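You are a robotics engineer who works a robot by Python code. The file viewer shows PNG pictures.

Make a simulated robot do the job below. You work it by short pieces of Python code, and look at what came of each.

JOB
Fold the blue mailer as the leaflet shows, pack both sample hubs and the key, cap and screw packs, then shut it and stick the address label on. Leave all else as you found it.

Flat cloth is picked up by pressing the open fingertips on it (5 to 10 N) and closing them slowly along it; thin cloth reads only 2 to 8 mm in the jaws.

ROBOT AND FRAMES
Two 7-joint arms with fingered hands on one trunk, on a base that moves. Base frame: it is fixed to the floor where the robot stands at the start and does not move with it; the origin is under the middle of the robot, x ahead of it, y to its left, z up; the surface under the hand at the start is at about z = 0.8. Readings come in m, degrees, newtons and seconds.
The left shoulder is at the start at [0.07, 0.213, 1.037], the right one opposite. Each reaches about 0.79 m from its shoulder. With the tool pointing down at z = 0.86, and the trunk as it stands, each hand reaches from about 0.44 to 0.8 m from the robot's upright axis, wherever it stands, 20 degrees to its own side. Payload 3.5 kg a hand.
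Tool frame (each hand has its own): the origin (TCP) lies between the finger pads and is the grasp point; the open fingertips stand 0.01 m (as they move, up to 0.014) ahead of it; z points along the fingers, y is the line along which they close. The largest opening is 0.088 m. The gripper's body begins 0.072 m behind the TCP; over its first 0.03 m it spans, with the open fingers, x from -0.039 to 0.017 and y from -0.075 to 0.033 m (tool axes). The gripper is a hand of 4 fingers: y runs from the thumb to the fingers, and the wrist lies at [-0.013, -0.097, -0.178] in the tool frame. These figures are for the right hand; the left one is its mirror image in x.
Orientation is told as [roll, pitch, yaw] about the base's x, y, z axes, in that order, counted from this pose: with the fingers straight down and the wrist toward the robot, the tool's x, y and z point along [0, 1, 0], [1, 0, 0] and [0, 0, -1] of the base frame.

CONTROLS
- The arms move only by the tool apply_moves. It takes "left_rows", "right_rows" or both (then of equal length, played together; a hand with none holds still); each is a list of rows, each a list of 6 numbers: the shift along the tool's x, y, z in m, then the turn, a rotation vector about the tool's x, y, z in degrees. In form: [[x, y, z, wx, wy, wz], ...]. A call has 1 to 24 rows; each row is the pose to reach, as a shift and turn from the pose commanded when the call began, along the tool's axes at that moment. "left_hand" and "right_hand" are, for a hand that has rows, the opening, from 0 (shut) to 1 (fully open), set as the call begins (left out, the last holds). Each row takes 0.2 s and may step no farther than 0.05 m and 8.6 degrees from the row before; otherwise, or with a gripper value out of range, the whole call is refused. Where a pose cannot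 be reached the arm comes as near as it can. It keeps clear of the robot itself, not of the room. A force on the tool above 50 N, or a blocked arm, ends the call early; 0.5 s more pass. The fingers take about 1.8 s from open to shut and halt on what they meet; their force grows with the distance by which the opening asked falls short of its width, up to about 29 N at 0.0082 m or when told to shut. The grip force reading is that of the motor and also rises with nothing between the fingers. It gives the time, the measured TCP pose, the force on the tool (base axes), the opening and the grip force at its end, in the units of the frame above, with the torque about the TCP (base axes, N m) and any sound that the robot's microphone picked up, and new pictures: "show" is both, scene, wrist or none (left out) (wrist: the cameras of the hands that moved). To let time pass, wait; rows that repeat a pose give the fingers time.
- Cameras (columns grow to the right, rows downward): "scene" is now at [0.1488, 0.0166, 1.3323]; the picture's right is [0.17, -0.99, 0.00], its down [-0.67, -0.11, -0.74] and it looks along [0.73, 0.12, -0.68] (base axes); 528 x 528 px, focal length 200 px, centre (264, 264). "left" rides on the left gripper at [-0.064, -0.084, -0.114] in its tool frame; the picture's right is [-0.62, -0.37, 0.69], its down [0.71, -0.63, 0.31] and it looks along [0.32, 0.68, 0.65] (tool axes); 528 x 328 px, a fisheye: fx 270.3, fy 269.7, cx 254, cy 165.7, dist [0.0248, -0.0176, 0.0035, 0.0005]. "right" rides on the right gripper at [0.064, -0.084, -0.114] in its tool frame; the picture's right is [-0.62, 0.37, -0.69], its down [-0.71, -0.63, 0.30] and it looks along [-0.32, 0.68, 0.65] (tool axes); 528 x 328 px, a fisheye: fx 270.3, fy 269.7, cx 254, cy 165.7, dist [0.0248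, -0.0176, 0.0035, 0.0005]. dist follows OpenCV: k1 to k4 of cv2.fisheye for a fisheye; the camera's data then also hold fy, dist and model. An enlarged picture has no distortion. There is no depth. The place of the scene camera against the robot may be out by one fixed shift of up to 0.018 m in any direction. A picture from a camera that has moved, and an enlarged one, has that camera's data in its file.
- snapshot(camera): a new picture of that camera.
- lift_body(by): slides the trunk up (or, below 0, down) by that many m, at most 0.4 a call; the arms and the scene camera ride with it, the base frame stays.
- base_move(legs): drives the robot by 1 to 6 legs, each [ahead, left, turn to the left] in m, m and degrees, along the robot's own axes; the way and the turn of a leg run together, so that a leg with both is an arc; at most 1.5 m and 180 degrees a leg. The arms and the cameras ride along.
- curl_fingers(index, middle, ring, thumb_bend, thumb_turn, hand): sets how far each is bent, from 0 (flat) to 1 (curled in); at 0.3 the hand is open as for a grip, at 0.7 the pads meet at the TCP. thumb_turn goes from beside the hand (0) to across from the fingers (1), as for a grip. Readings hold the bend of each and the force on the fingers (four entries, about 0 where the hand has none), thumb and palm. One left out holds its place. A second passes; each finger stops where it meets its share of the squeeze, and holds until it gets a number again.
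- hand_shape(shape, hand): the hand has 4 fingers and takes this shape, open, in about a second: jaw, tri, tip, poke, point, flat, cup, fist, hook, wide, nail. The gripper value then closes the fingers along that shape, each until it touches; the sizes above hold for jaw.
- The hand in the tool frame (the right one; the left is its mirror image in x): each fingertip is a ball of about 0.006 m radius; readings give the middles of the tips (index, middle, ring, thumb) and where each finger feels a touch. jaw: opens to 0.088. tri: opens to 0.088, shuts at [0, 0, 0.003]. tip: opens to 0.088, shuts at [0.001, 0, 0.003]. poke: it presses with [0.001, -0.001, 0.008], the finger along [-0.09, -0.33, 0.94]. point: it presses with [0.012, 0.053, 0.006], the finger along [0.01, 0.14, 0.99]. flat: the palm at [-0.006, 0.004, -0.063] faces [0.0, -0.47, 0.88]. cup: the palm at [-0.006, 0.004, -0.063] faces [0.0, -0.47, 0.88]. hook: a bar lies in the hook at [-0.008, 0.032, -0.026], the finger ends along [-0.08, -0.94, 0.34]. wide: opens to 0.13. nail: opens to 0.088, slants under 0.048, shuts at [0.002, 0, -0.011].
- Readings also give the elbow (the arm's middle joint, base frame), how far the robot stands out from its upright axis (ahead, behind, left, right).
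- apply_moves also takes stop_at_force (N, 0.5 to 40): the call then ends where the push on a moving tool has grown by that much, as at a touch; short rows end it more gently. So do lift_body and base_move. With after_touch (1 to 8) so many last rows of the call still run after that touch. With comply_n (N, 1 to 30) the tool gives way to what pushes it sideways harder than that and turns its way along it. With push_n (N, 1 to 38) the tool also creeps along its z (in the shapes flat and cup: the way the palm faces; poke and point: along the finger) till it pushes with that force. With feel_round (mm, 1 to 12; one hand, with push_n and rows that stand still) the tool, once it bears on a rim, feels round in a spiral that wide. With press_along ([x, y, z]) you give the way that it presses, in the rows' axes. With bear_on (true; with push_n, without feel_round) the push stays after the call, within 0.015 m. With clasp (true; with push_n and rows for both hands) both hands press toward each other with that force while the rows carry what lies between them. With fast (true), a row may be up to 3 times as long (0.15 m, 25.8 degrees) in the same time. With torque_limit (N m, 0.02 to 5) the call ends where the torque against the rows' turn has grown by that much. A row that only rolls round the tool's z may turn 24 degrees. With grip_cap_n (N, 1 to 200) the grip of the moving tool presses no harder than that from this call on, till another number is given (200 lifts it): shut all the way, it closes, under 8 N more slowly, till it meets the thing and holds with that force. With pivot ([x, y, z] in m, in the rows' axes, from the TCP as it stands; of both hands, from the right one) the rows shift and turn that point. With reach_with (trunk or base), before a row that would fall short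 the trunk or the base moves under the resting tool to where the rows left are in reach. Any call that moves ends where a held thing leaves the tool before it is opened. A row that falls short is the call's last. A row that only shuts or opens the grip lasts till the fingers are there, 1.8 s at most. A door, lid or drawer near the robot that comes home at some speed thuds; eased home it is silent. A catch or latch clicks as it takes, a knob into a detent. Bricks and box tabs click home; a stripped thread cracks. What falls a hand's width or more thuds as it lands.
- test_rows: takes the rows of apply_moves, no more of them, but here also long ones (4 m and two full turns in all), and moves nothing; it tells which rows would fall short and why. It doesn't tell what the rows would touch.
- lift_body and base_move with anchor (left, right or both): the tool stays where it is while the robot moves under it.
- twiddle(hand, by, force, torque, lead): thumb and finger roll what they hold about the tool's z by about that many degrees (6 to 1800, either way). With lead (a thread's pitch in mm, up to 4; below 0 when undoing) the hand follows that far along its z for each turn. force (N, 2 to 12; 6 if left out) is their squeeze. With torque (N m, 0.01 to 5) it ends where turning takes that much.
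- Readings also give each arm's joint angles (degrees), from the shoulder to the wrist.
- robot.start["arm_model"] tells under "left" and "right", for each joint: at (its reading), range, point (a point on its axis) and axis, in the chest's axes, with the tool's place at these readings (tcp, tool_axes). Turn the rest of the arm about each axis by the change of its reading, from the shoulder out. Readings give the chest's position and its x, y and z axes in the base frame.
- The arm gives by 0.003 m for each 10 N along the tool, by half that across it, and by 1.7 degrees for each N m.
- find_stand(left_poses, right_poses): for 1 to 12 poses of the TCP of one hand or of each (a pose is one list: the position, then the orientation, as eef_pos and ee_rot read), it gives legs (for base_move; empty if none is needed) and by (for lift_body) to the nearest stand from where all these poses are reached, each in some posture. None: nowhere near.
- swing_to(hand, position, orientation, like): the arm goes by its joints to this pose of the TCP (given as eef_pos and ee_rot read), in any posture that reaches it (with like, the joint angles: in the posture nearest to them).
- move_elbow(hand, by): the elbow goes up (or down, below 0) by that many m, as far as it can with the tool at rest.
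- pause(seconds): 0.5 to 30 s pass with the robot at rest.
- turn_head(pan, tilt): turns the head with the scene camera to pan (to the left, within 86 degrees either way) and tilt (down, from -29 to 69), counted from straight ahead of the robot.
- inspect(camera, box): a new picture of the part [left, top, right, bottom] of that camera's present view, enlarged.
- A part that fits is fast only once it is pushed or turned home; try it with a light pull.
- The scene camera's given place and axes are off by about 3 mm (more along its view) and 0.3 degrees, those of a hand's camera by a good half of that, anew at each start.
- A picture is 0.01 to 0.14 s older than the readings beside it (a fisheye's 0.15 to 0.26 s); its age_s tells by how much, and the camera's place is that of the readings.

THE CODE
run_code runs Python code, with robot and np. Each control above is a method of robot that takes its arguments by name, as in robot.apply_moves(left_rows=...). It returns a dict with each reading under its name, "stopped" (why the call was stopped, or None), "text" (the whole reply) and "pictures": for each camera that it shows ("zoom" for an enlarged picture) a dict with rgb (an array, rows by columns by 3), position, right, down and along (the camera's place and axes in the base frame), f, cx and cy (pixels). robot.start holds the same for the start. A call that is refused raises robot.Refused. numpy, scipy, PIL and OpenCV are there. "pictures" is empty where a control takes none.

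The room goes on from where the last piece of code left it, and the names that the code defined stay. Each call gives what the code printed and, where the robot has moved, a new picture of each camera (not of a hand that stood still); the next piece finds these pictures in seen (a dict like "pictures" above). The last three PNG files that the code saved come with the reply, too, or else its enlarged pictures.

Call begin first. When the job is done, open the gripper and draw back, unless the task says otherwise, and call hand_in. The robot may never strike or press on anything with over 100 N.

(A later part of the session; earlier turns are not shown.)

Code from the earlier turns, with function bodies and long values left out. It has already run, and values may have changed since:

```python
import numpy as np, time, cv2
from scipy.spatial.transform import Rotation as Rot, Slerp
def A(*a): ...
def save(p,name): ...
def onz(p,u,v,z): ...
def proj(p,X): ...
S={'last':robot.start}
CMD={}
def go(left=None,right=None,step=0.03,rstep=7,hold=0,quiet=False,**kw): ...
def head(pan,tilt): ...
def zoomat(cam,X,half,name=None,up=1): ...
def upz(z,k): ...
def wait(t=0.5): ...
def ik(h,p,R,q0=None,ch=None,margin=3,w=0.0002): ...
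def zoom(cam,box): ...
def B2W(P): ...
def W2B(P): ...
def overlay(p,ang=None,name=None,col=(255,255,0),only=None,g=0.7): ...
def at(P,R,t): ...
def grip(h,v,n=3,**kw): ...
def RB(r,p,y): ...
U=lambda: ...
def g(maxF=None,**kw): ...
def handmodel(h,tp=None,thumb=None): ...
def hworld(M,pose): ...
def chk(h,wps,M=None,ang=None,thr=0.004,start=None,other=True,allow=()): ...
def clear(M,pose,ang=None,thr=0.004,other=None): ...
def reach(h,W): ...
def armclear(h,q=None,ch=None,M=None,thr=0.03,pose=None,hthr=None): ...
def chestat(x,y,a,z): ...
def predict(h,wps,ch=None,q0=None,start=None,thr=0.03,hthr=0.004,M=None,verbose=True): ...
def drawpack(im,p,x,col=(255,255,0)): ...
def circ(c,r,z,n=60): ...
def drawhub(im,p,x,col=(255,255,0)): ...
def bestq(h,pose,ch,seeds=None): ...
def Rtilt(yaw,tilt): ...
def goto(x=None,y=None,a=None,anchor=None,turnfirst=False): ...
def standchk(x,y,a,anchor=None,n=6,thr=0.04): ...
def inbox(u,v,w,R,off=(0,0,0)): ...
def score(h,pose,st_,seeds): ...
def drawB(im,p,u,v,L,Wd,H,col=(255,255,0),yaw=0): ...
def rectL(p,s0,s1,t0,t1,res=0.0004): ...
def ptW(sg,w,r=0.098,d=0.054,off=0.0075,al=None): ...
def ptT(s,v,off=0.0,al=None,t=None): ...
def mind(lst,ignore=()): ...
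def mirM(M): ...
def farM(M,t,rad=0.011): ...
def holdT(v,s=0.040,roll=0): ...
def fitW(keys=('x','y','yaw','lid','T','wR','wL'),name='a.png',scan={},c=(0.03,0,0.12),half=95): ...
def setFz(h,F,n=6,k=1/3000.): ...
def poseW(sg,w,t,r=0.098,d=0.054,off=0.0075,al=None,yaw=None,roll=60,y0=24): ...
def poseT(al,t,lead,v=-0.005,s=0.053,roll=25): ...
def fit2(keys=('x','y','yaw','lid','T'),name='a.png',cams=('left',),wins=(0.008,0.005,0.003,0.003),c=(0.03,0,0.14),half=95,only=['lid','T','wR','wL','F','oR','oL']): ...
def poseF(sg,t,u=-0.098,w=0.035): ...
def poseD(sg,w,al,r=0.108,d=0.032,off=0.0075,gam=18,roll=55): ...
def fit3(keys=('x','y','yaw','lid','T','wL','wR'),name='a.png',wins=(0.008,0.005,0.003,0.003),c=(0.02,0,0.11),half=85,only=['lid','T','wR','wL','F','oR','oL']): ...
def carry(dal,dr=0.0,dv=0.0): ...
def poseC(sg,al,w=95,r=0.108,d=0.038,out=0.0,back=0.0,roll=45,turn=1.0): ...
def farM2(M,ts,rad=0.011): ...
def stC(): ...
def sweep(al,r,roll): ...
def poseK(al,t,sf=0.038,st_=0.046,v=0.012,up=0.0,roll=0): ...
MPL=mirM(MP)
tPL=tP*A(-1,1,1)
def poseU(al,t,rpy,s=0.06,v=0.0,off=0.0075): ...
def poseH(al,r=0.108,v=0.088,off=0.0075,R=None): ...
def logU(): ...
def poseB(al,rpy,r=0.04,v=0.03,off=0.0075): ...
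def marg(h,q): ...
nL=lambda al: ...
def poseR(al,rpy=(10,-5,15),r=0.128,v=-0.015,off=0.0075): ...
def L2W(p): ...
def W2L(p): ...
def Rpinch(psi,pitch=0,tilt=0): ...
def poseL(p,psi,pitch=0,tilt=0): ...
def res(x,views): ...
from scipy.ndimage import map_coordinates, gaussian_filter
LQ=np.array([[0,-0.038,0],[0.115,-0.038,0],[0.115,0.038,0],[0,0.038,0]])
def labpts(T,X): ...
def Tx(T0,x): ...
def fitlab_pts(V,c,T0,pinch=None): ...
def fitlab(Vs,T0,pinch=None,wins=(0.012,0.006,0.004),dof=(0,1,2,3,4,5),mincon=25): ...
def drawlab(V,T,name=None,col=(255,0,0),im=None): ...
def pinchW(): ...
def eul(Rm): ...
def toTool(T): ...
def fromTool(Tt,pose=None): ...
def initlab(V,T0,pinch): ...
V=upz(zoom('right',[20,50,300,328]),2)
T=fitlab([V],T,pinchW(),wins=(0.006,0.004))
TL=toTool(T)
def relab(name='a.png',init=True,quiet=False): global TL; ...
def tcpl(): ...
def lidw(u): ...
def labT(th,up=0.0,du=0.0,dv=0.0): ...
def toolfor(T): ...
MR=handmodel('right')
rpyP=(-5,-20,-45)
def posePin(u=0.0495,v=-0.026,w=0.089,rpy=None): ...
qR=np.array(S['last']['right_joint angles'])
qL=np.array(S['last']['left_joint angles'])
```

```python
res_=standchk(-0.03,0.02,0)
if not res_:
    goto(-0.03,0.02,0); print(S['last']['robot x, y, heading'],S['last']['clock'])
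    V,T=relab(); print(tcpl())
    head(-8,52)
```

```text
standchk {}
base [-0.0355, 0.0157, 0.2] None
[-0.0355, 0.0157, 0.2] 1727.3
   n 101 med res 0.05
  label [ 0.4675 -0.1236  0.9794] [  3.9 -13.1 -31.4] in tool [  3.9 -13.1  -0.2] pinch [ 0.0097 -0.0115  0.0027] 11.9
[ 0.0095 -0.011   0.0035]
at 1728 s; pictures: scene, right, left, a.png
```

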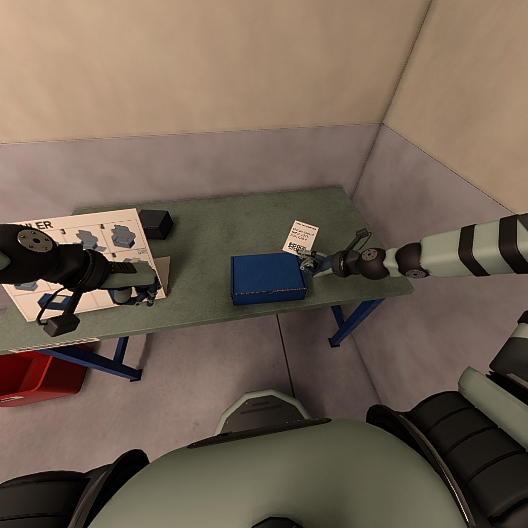

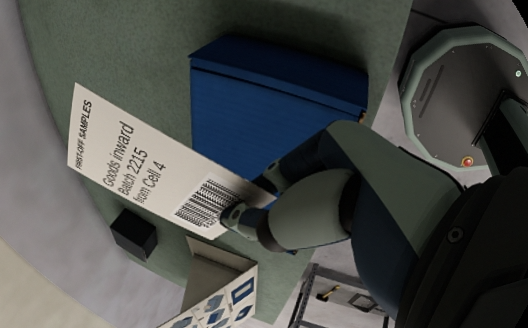

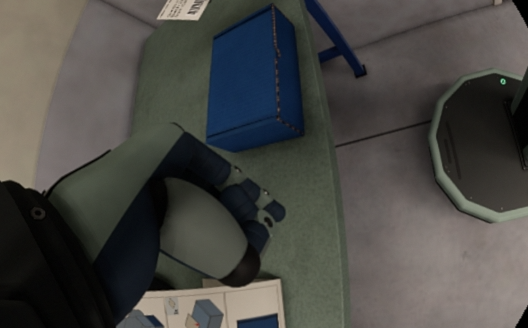

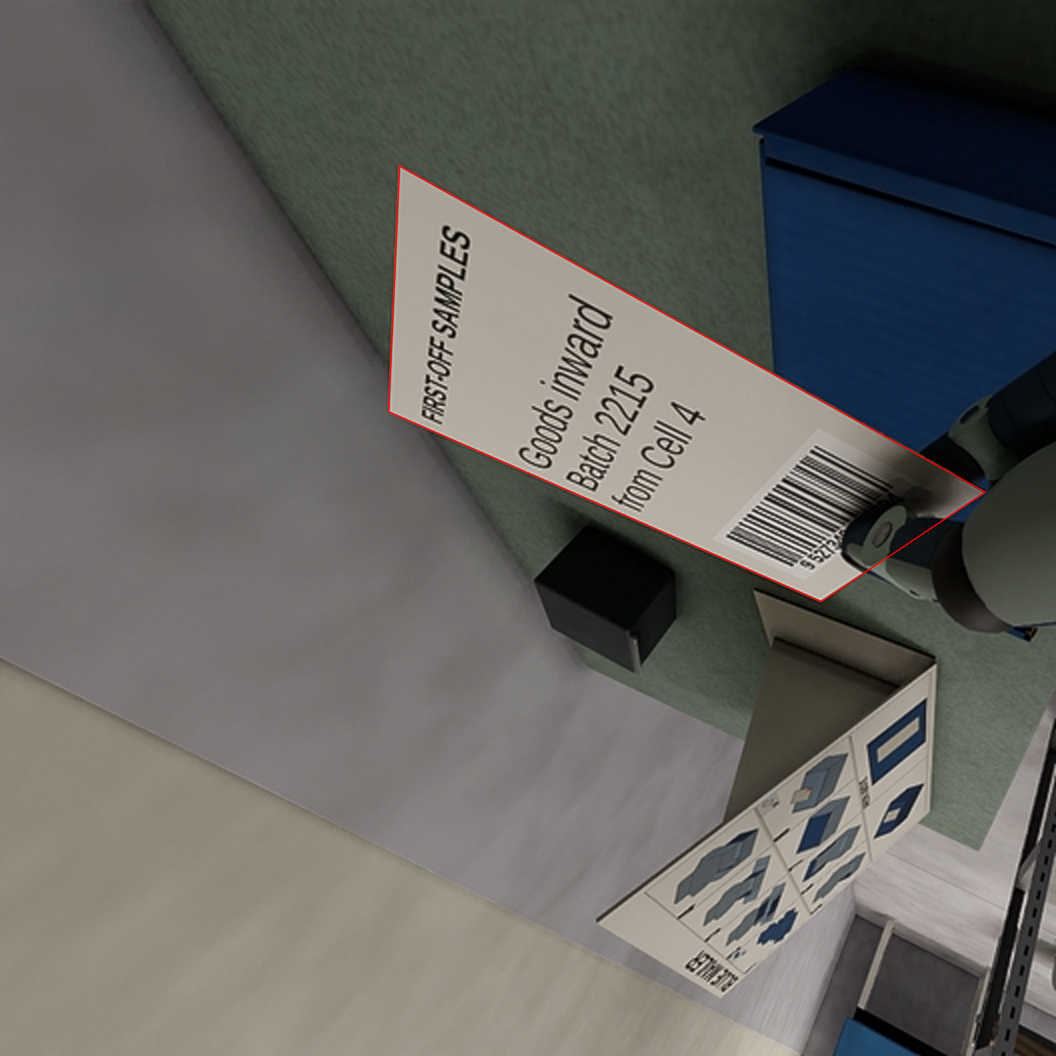

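```python
TH=15.5
WR=[toolfor(labT(8,up=0.08)),toolfor(labT(TH,up=0.02))]
PP=posePin(); WL=[(PP[0]+A(-0.06,0.10,0.10),PP[1]),(PP[0]+A(0,0.03,0.06),PP[1])]
a=predict('right',WR); b=predict('left',WL)
if not a[0] and not b[0] and reach('right',WR) and reach('left',WL):
    g(right=WR,step=0.015,rstep=4,hold=2,maxF=4)
    g(left=WL,step=0.03,hold=2,maxF=4)
    ps=fit3(keys=('x','y','yaw'),wins=(0.006,0.004,0.003,0.002),c=(0,0,0.08),name=None,half=100)
    V,T=relab(name=None); print(tcpl())
    def labrep(T):
        far=labpts(T,[[0.115,-0.038,0],[0.115,0.038,0]]); print('   far corners',W2B(far[0]).round(4),W2B(far[1]).round(4),'near',W2B(T[0]).round(4),'eul',eul(U().T@T[1]))
    labrep(T)
    ims=[drawlab(p,T,im=overlay(p,only=['lid','F','oR','oL'])) for p in ps]; save(ims[0],'a.png'); save(np.hstack([cv2.resize(i,(800,800),interpolation=cv2.INTER_AREA) for i in ims[1:]]),'w_a.png')
```

```text
pred right {} ikerr 0.0000 q [124  31  15 100 -20 -43 116]
pred left {} ikerr 0.0000 q [108  19  57  92  10   6 -60]
  box {'x': 0.4909, 'y': -0.0506, 'yaw': -2.1203} {'F': 90.6, 'B': 90.0, 'lid': 91.4, 'T': 90.0, 'wR': 86.8, 'wL': 90.4}
   n 82 med res 0.04
  label [ 0.4369 -0.0681  0.931 ] [ 0.6 14.9 -2.4] in tool [  4.3 -13.7  -0.4] pinch [ 0.0096 -0.0101  0.0027] 12.2
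[ 0.0091 -0.0092  0.0038]
   far corners [ 0.0575 -0.058   0.101 ] [0.0582 0.018  0.1018] near [-0.0533 -0.0194  0.131 ] eul [ 0.6 14.9 -0.3]
at 1735 s; pictures: scene, right, left, a.png, w_a.png
```

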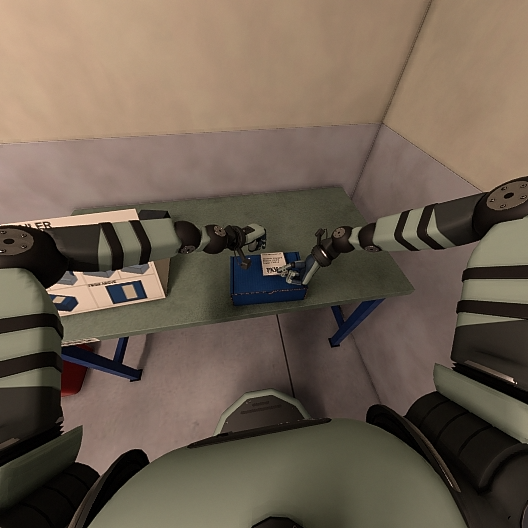

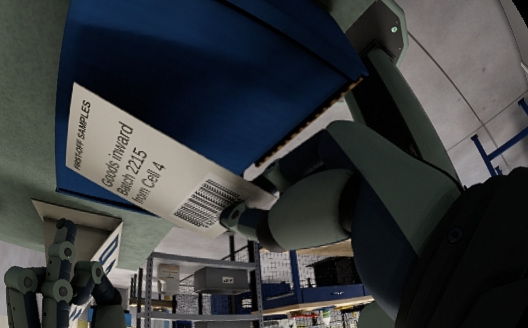

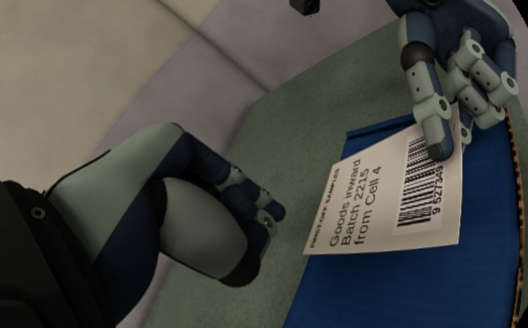

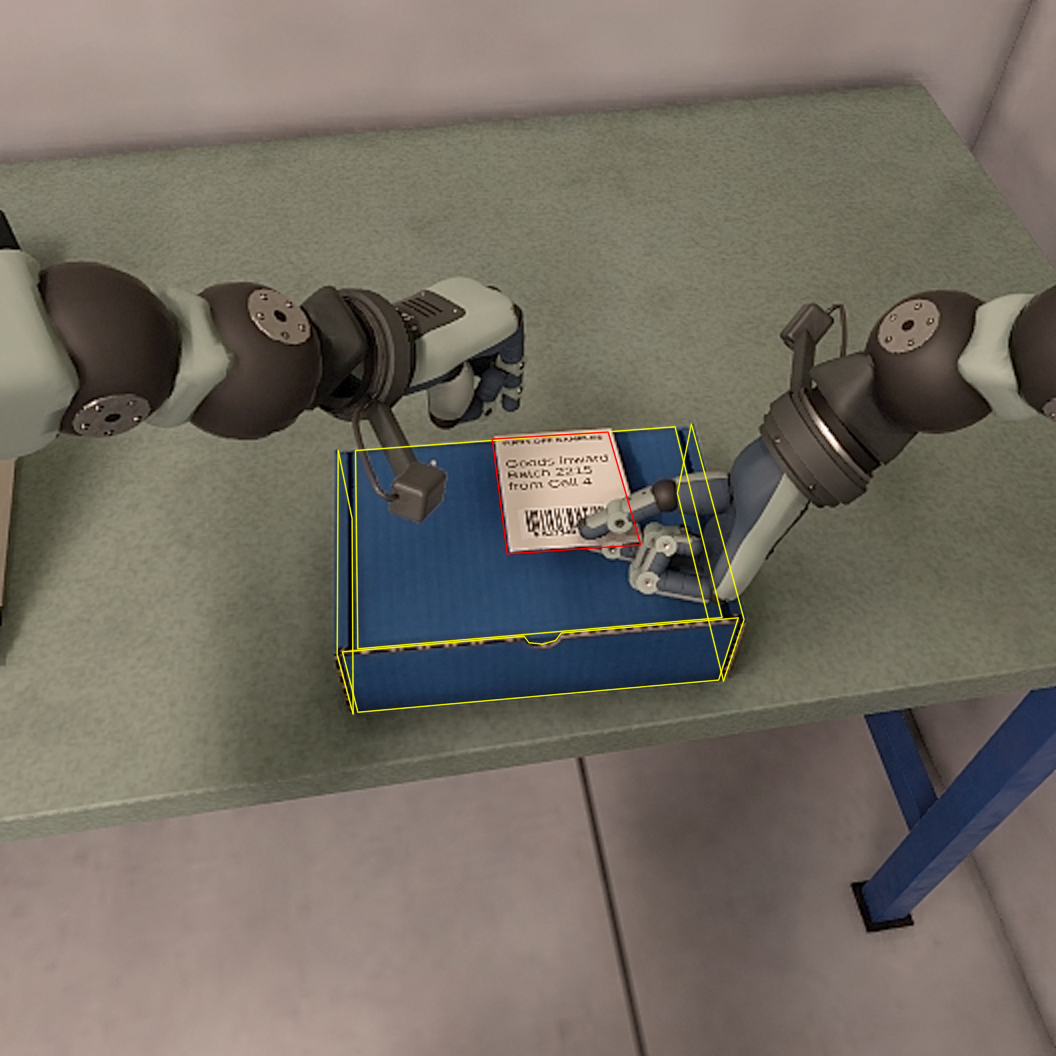

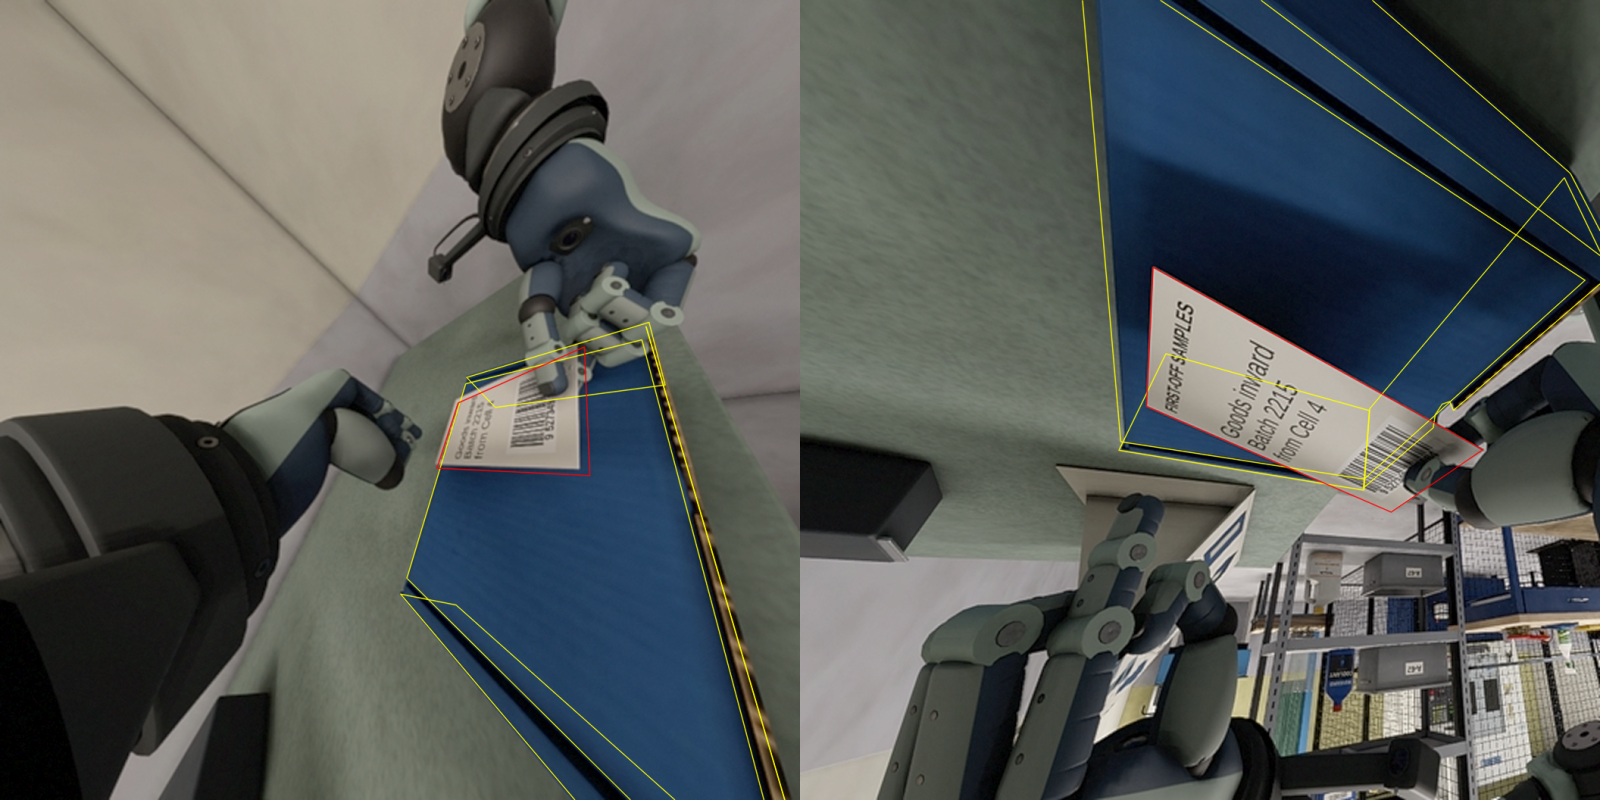

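```python
g(right=[toolfor(labT(TH,up=0.006,du=-0.002))],step=0.004,hold=1,maxF=4)
g(right=[toolfor(labT(TH,up=0.0005,du=-0.002))],step=0.002,hold=3,maxF=4); logU()
V,T=relab(name=None); labrep(T)
Vs=zoomat('scene',B2W((0,0,0.08)),48,up=2); save(Vs,'a.png')
Vr=zoomat('right',B2W((0.03,-0.05,0.08)),164,up=2); save(Vr,'b.png')
Vl=zoomat('left',B2W((0.0,-0.03,0.08)),130,up=2); save(Vl,'c.png')
```

```text
R [-0.0476 -0.0304  0.1098] [-0.1  0.1 -0.1] 12.5  L [0.046  0.0058 0.1487] [-0.1  0.2  0.4] 0.0
   n 92 med res 0.11
  label [ 0.4343 -0.0655  0.9137] [ 0.7 17.3 -2. ] in tool [  4.9 -12.   -0.2] pinch [ 0.0094 -0.0132  0.0027] 12.5
   far corners [ 0.0537 -0.0548  0.0791] [0.0539 0.0212 0.08  ] near [-0.056  -0.0169  0.1137] eul [ 0.7 17.3  0.1]
at 1738 s; pictures: scene, right, a.png, b.png, c.png
```

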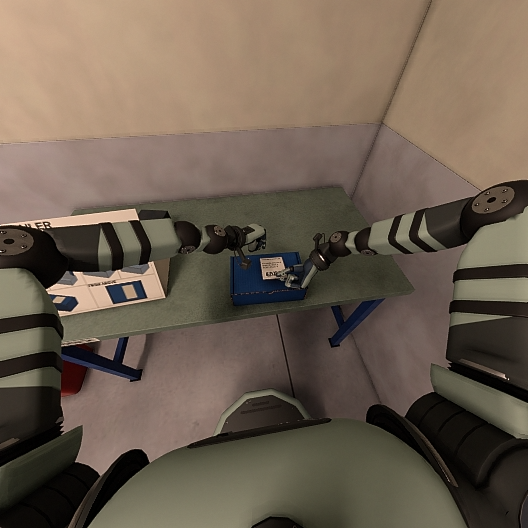

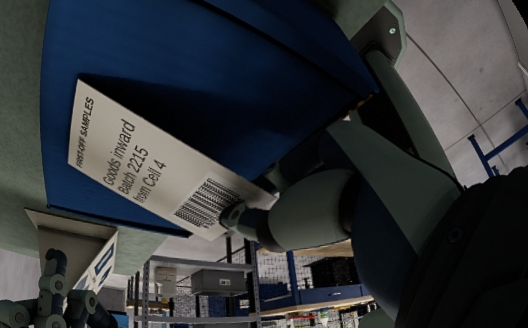

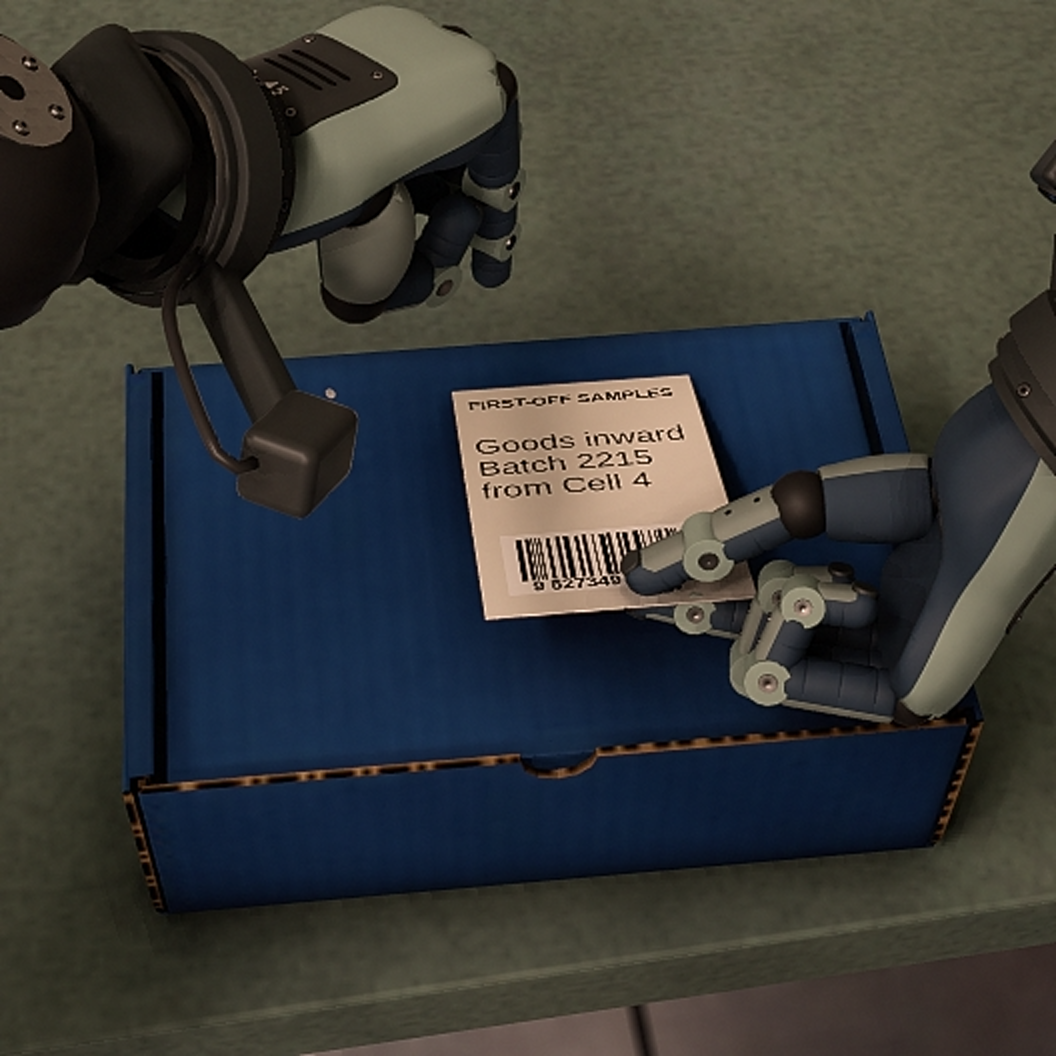

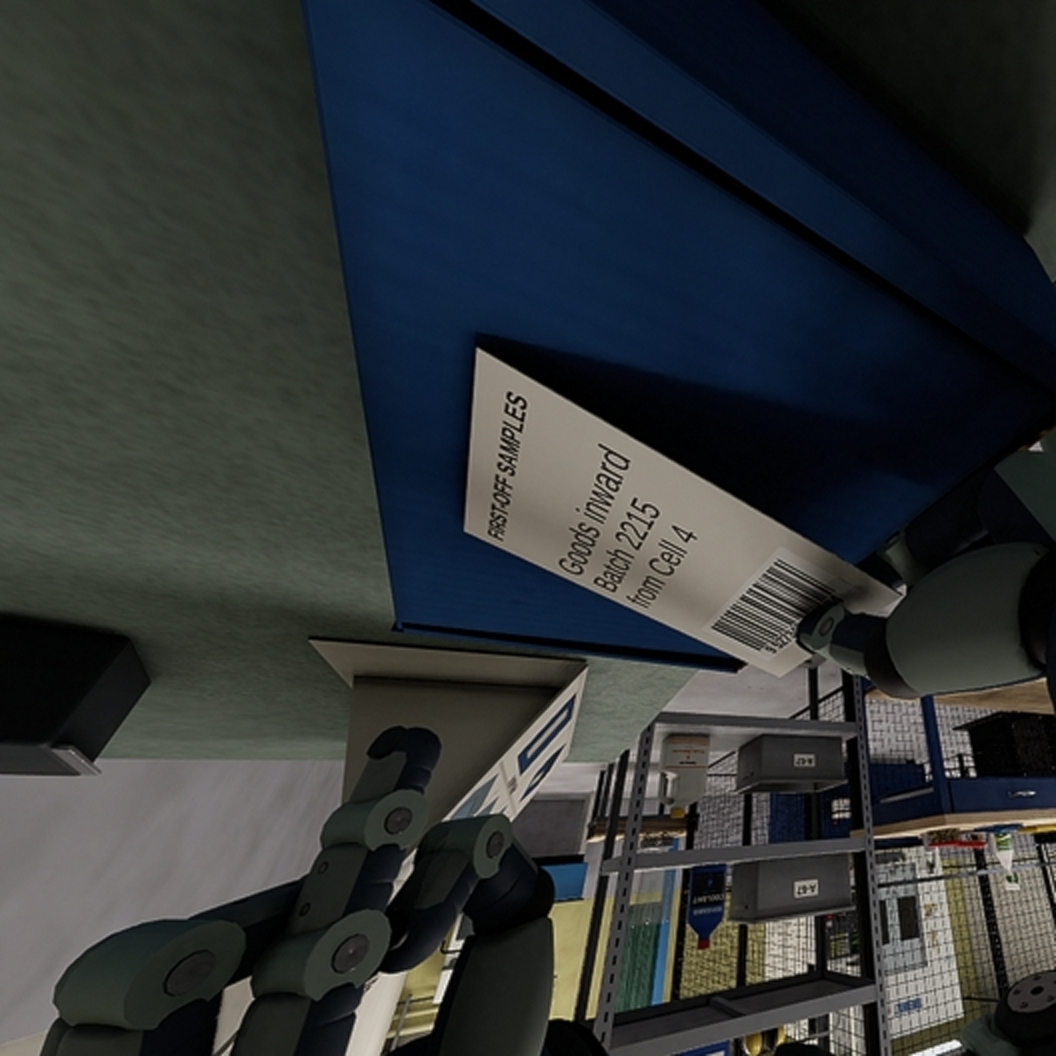

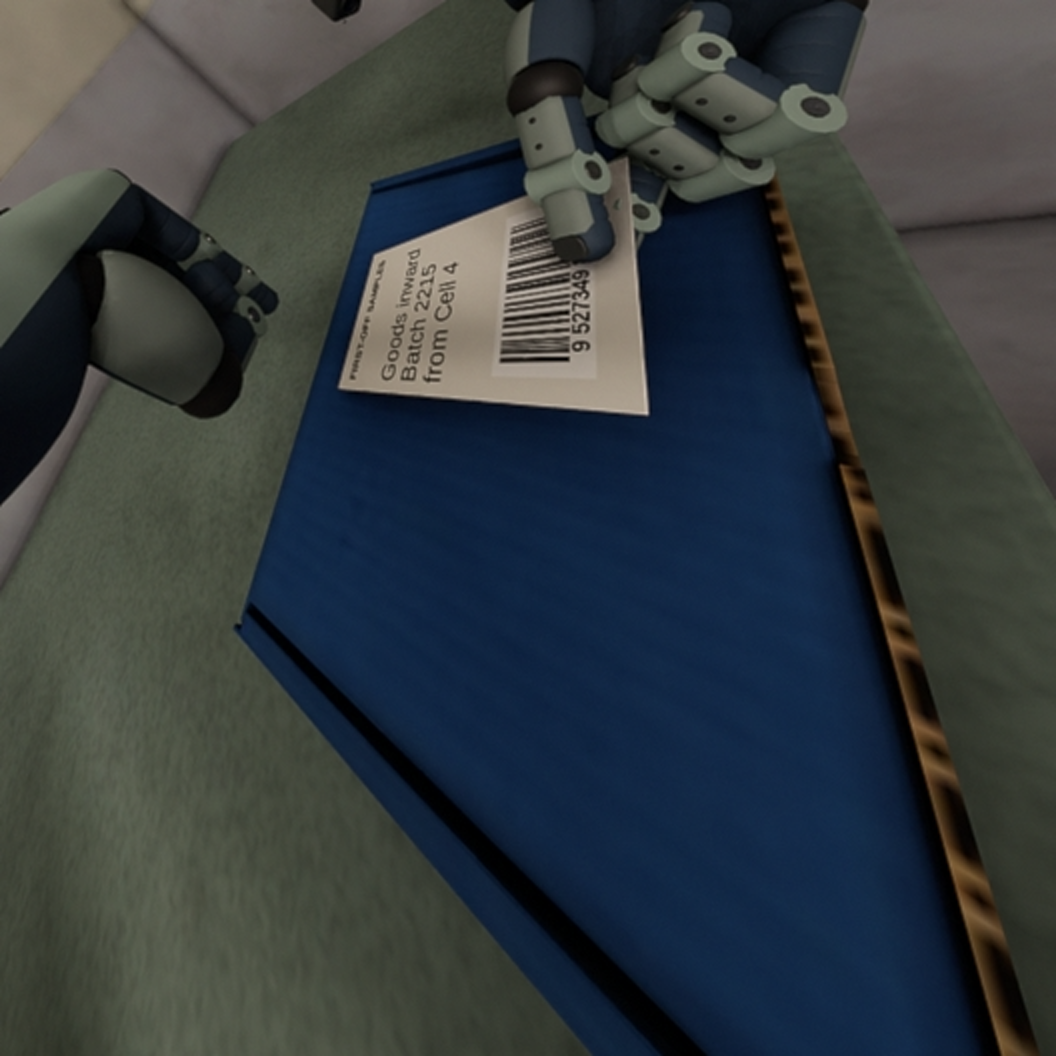

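```python
def bp(V,u,v,w=0.080): return W2B(onz(V,u,v,0.8+w))[:2].round(4)
for hgt in (0.081,0.083):
    print('h',hgt)
    print(' scene FL,FR',bp(Vs,452,391,hgt),bp(Vs,689,375,hgt))
    print(' right FL,FR',bp(Vr,464,531,hgt),bp(Vr,476,347,hgt))
    print(' left  FL,FR',bp(Vl,338,388,hgt),bp(Vl,374,254,hgt))
print('scene lid back corners',bp(Vs,164,371),bp(Vs,839,321),'outer',bp(Vs,127,366),bp(Vs,874,313),'front outer',bp(Vs,122,795),bp(Vs,984,723),'notch',bp(Vs,521,760),bp(Vs,597,753))
print('right back edge',bp(Vr,302,2),bp(Vr,360,375),bp(Vr,394,622),'lid right edge',bp(Vr,430,1),bp(Vr,840,265))
print('left back corners',bp(Vl,246,606),bp(Vl,371,191),'left edge',bp(Vl,672,1050))
```

```text
h 0.081
 scene FL,FR [0.0554 0.0181] [ 0.0546 -0.0579]
 right FL,FR [0.0535 0.0195] [ 0.0533 -0.0565]
 left  FL,FR [0.0572 0.0168] [ 0.0574 -0.0604]
h 0.083
 scene FL,FR [0.0538 0.0182] [ 0.053  -0.0575]
 right FL,FR [0.053  0.0159] [ 0.0528 -0.0585]
 left  FL,FR [0.0555 0.0173] [ 0.0556 -0.0588]
scene lid back corners [0.0735 0.1094] [ 0.0734 -0.1104] outer [0.0768 0.1212] [ 0.0757 -0.1225] front outer [-0.0797  0.1219] [-0.0804 -0.1221] notch [-0.0795  0.0103] [-0.0793 -0.0113]
right back edge [ 0.0732 -0.1016] [ 0.0733 -0.0355] [0.0748 0.1057] lid right edge [ 0.0604 -0.1103] [-0.002  -0.1104]
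left back corners [0.0744 0.1102] [ 0.0742 -0.1135] left edge [-0.0434  0.1103]
at 1738 s; pictures: none, as the robot has not moved
```

```python
g(right=[(CMD['right'][0]+U()@A(0.0007,0,-0.0035),None)],step=0.0015,hold=2,maxF=4)
PP=posePin(u=0.047,v=-0.025,w=0.099)
print(chk('left',[(PP[0]+A(0,0.005,0.02),PP[1]),PP],thr=0.006))
g(left=[(PP[0]+A(0,0.005,0.02),PP[1]),PP],step=0.008,hold=3,maxF=4); logU()
V,T=relab(name=None); labrep(T)
Vr=zoomat('right',B2W((0.03,-0.04,0.085)),120,up=2); save(Vr,'b.png')
Vl=zoomat('left',B2W((0.03,-0.025,0.085)),80,up=2); save(Vl,'c.png')
```

```text
{}
   R [-0.0473 -0.0298  0.106 ] [0.  0.  0.3] 12.2  L [ 0.0421 -0.0226  0.0987] [-0.1 -0.2  0.1] 0.0
   n 89 med res 0.04
  label [ 0.4349 -0.0666  0.9088] [ 0.4 16.4 -2.1] in tool [  4.6 -12.9  -0.4] pinch [ 0.0089 -0.0116  0.0035] 12.2
   far corners [ 0.0549 -0.056   0.0761] [0.055  0.02   0.0766] near [-0.0554 -0.018   0.1088] eul [ 0.4 16.4  0. ]
at 1742 s; pictures: scene, right, left, b.png, c.png
```

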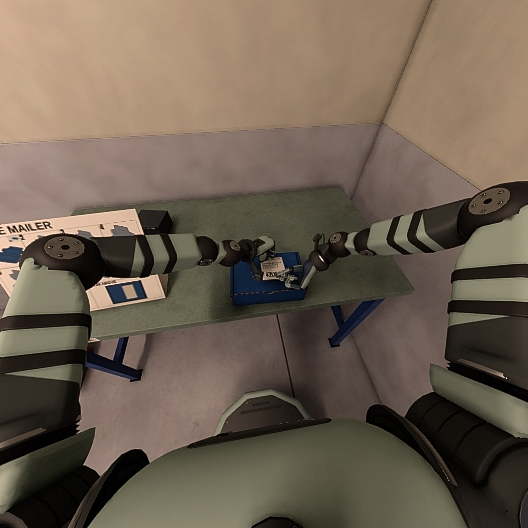

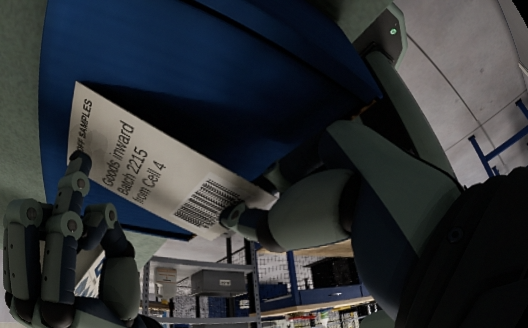

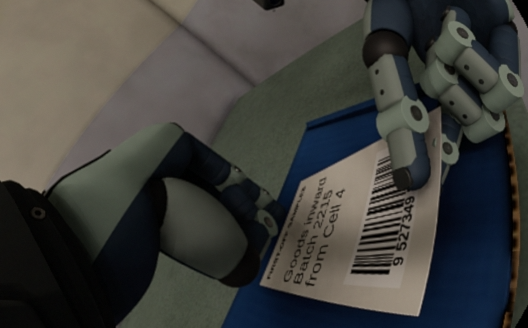

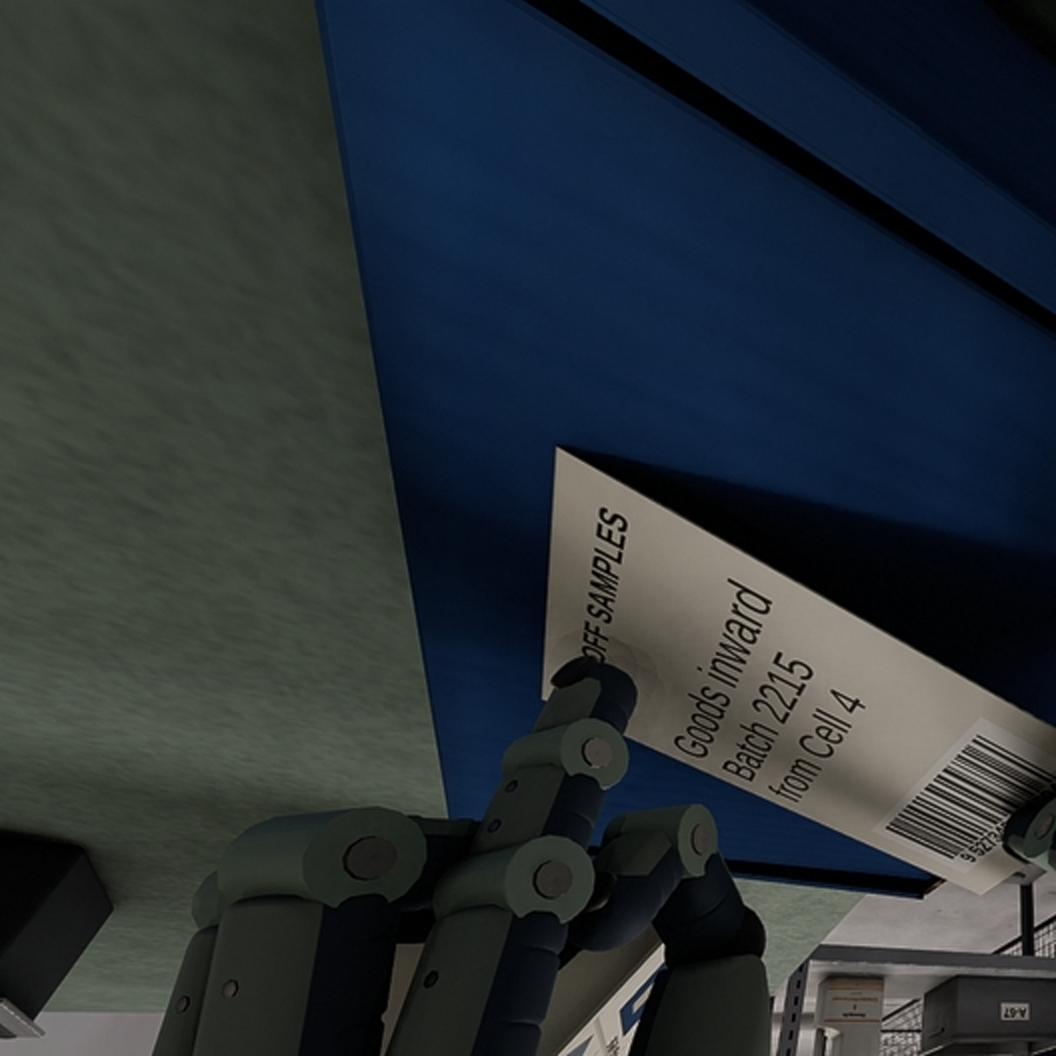

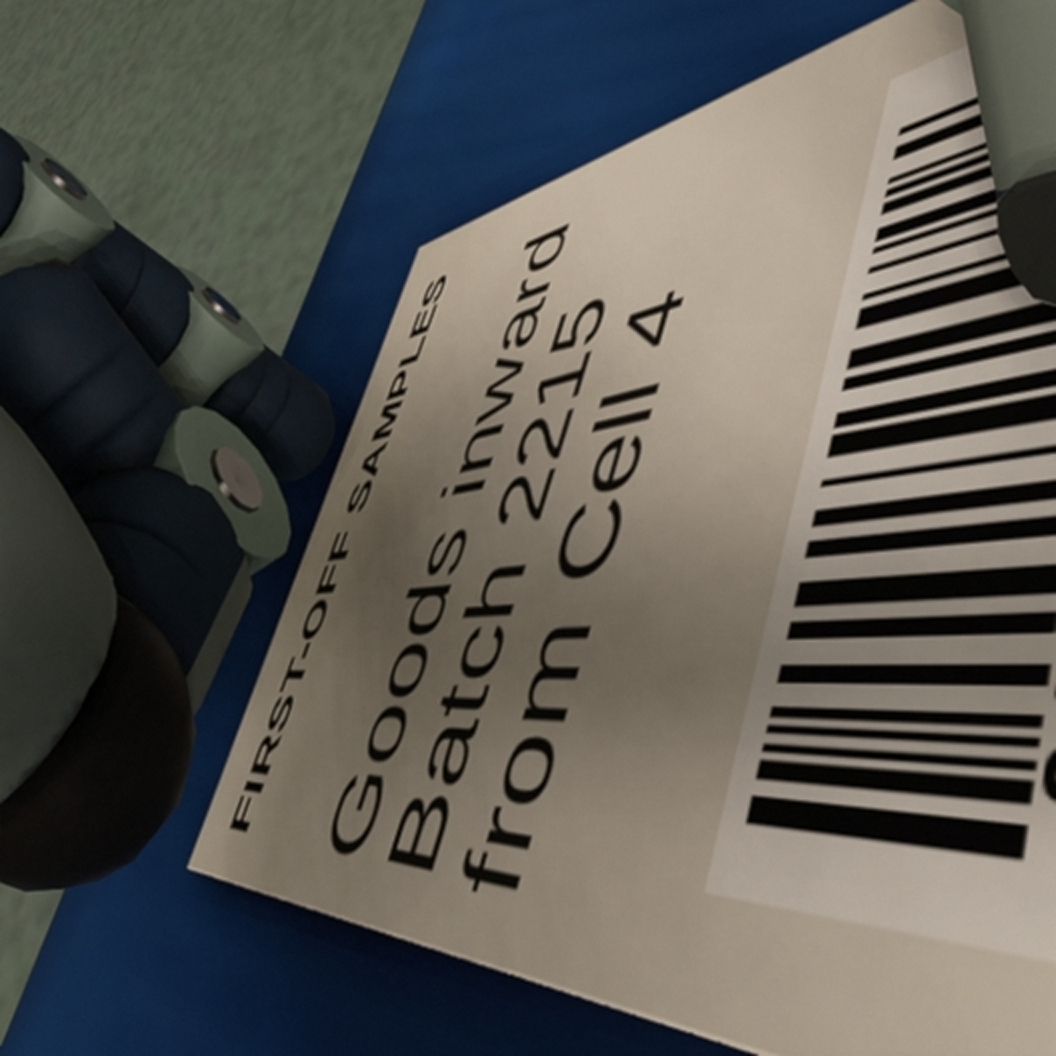

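```python
g(left=[(CMD['left'][0]+U()@A(0.0062,-0.002,-0.003),None)],step=0.003,hold=2,maxF=4); logU()
r=go(left=[(CMD['left'][0]+A(0,0,-0.011),None)],step=0.001,stop_at_force=1.5,quiet=True); g(left=[CMD['left']],hold=3); logU()
V,T=relab(name=None,init=False); labrep(T)
Vr=zoomat('right',B2W((0.03,-0.04,0.085)),120,up=2); save(Vr,'b.png')
Vl=zoomat('left',B2W((0.03,-0.025,0.085)),80,up=2); save(Vl,'c.png')
```

```text
R [-0.0473 -0.0298  0.106 ] [-0.2 -0.1 -0.2] 12.3  L [ 0.0496 -0.0262  0.0972] [0.1 0.1 0.3] 0.0
   R [-0.0474 -0.03    0.1059] [-0.2  0.2 -0.1] 11.5  L [ 0.0523 -0.0243  0.0857] [ 0.1 -0.5  1.5] 1.7
   n 62 med res 0.08
  label [ 0.4347 -0.0664  0.9088] [ 0.3 16.4 -2.1] in tool [  4.5 -12.9  -0.3] pinch [ 0.0094 -0.0114  0.0033] 11.5
   far corners [ 0.0548 -0.0557  0.0762] [0.0548 0.0203 0.0766] near [-0.0556 -0.0178  0.1088] eul [ 0.3 16.4  0.1]
at 1747 s; pictures: scene, left, b.png, c.png
```

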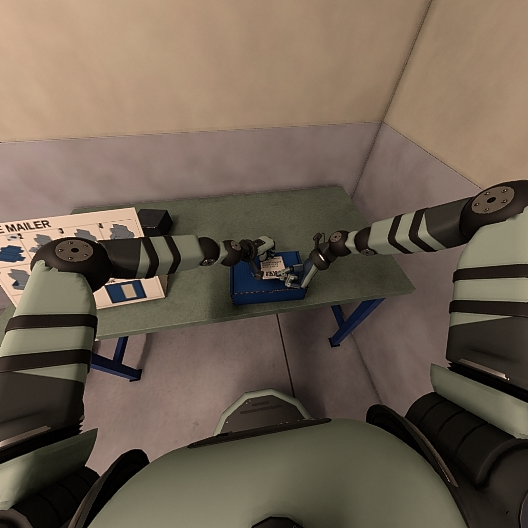

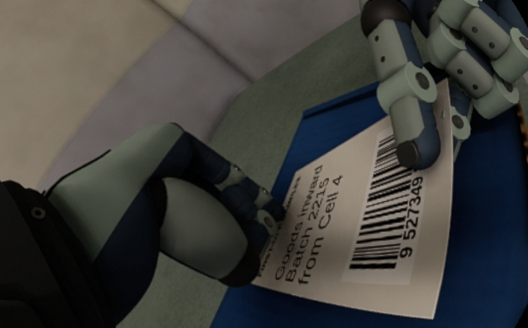

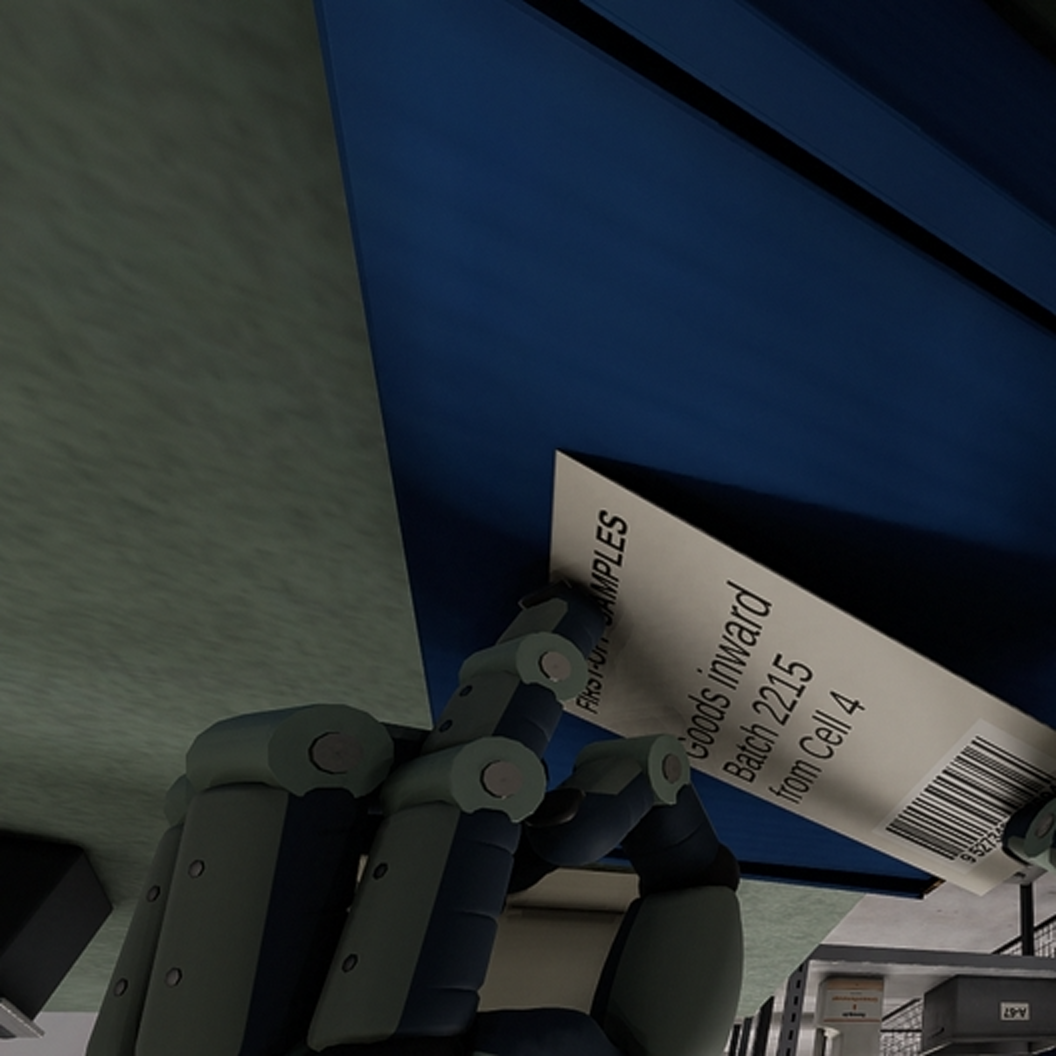

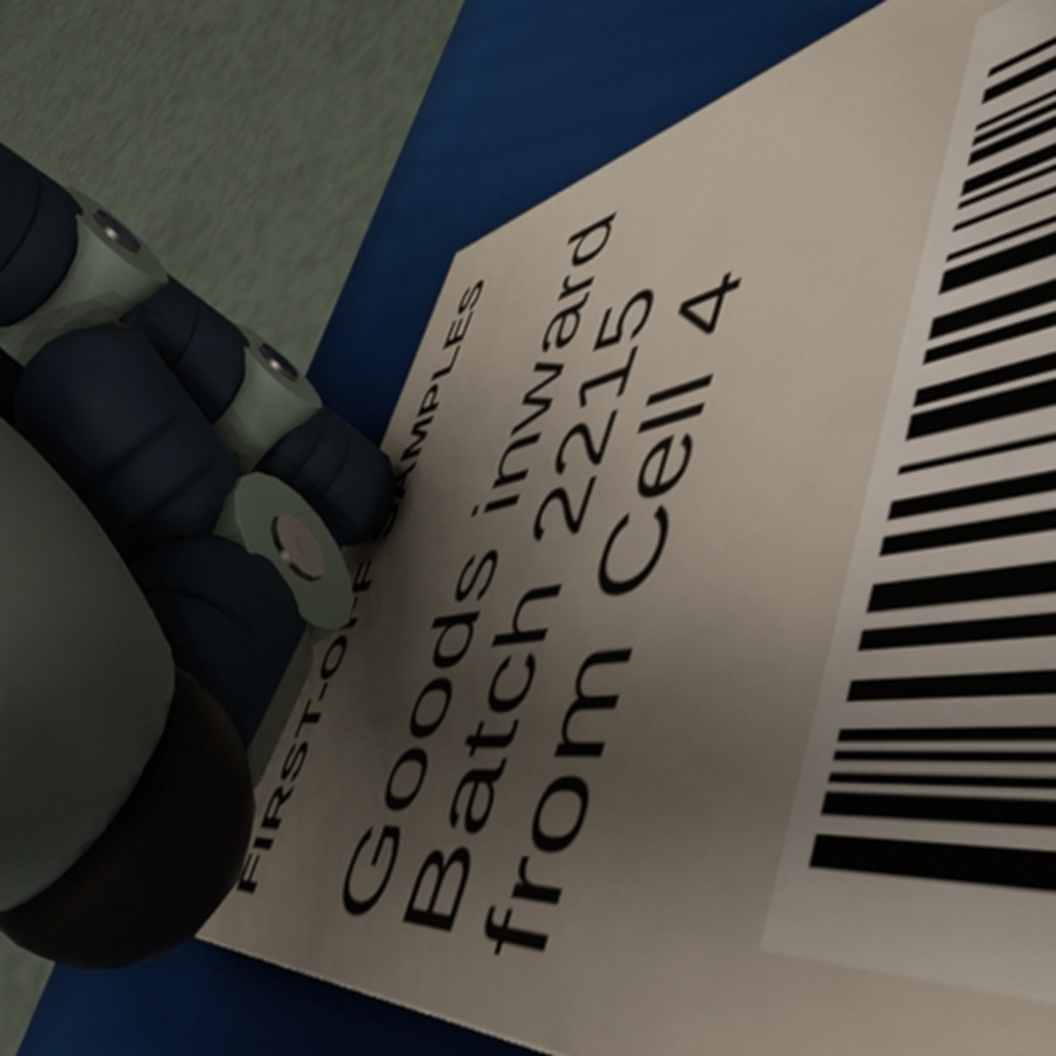

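```python
g(left=[(CMD['left'][0]+A(0,0,-0.001),None)],step=0.001,hold=3); logU()
grip('right',0.10,n=6); logU(); print(S['last']['right_fingertips'],S['last']['right_finger forces'])
Vr=zoomat('right',B2W((0.0,-0.04,0.095)),150,up=2); save(Vr,'b.png')
Vl=zoomat('left',B2W((-0.01,-0.025,0.095)),150,up=2); save(Vl,'c.png')
```

```text
R [-0.0477 -0.0299  0.106 ] [-1.1  0.1  0. ] 11.9  L [ 0.0472 -0.0229  0.0877] [ 2.3 -0.1  3.7] 5.5
   R [-0.0517 -0.0297  0.0997] [-0.3 -0.1 -0.5] 0.4  L [ 0.0451 -0.0195  0.0887] [ 0.7 -0.7  5.2] 4.9
[[0.001, 0.0102, 0.0026], [-0.0064, -0.0027, -0.0403], [-0.0204, -0.0061, -0.0472], [-0.0005, -0.0109, 0.0016]] [0.4, 0.0, 0.0, 0.0, 0.0, 0.1]
at 1752 s; pictures: scene, right, b.png, c.png
```

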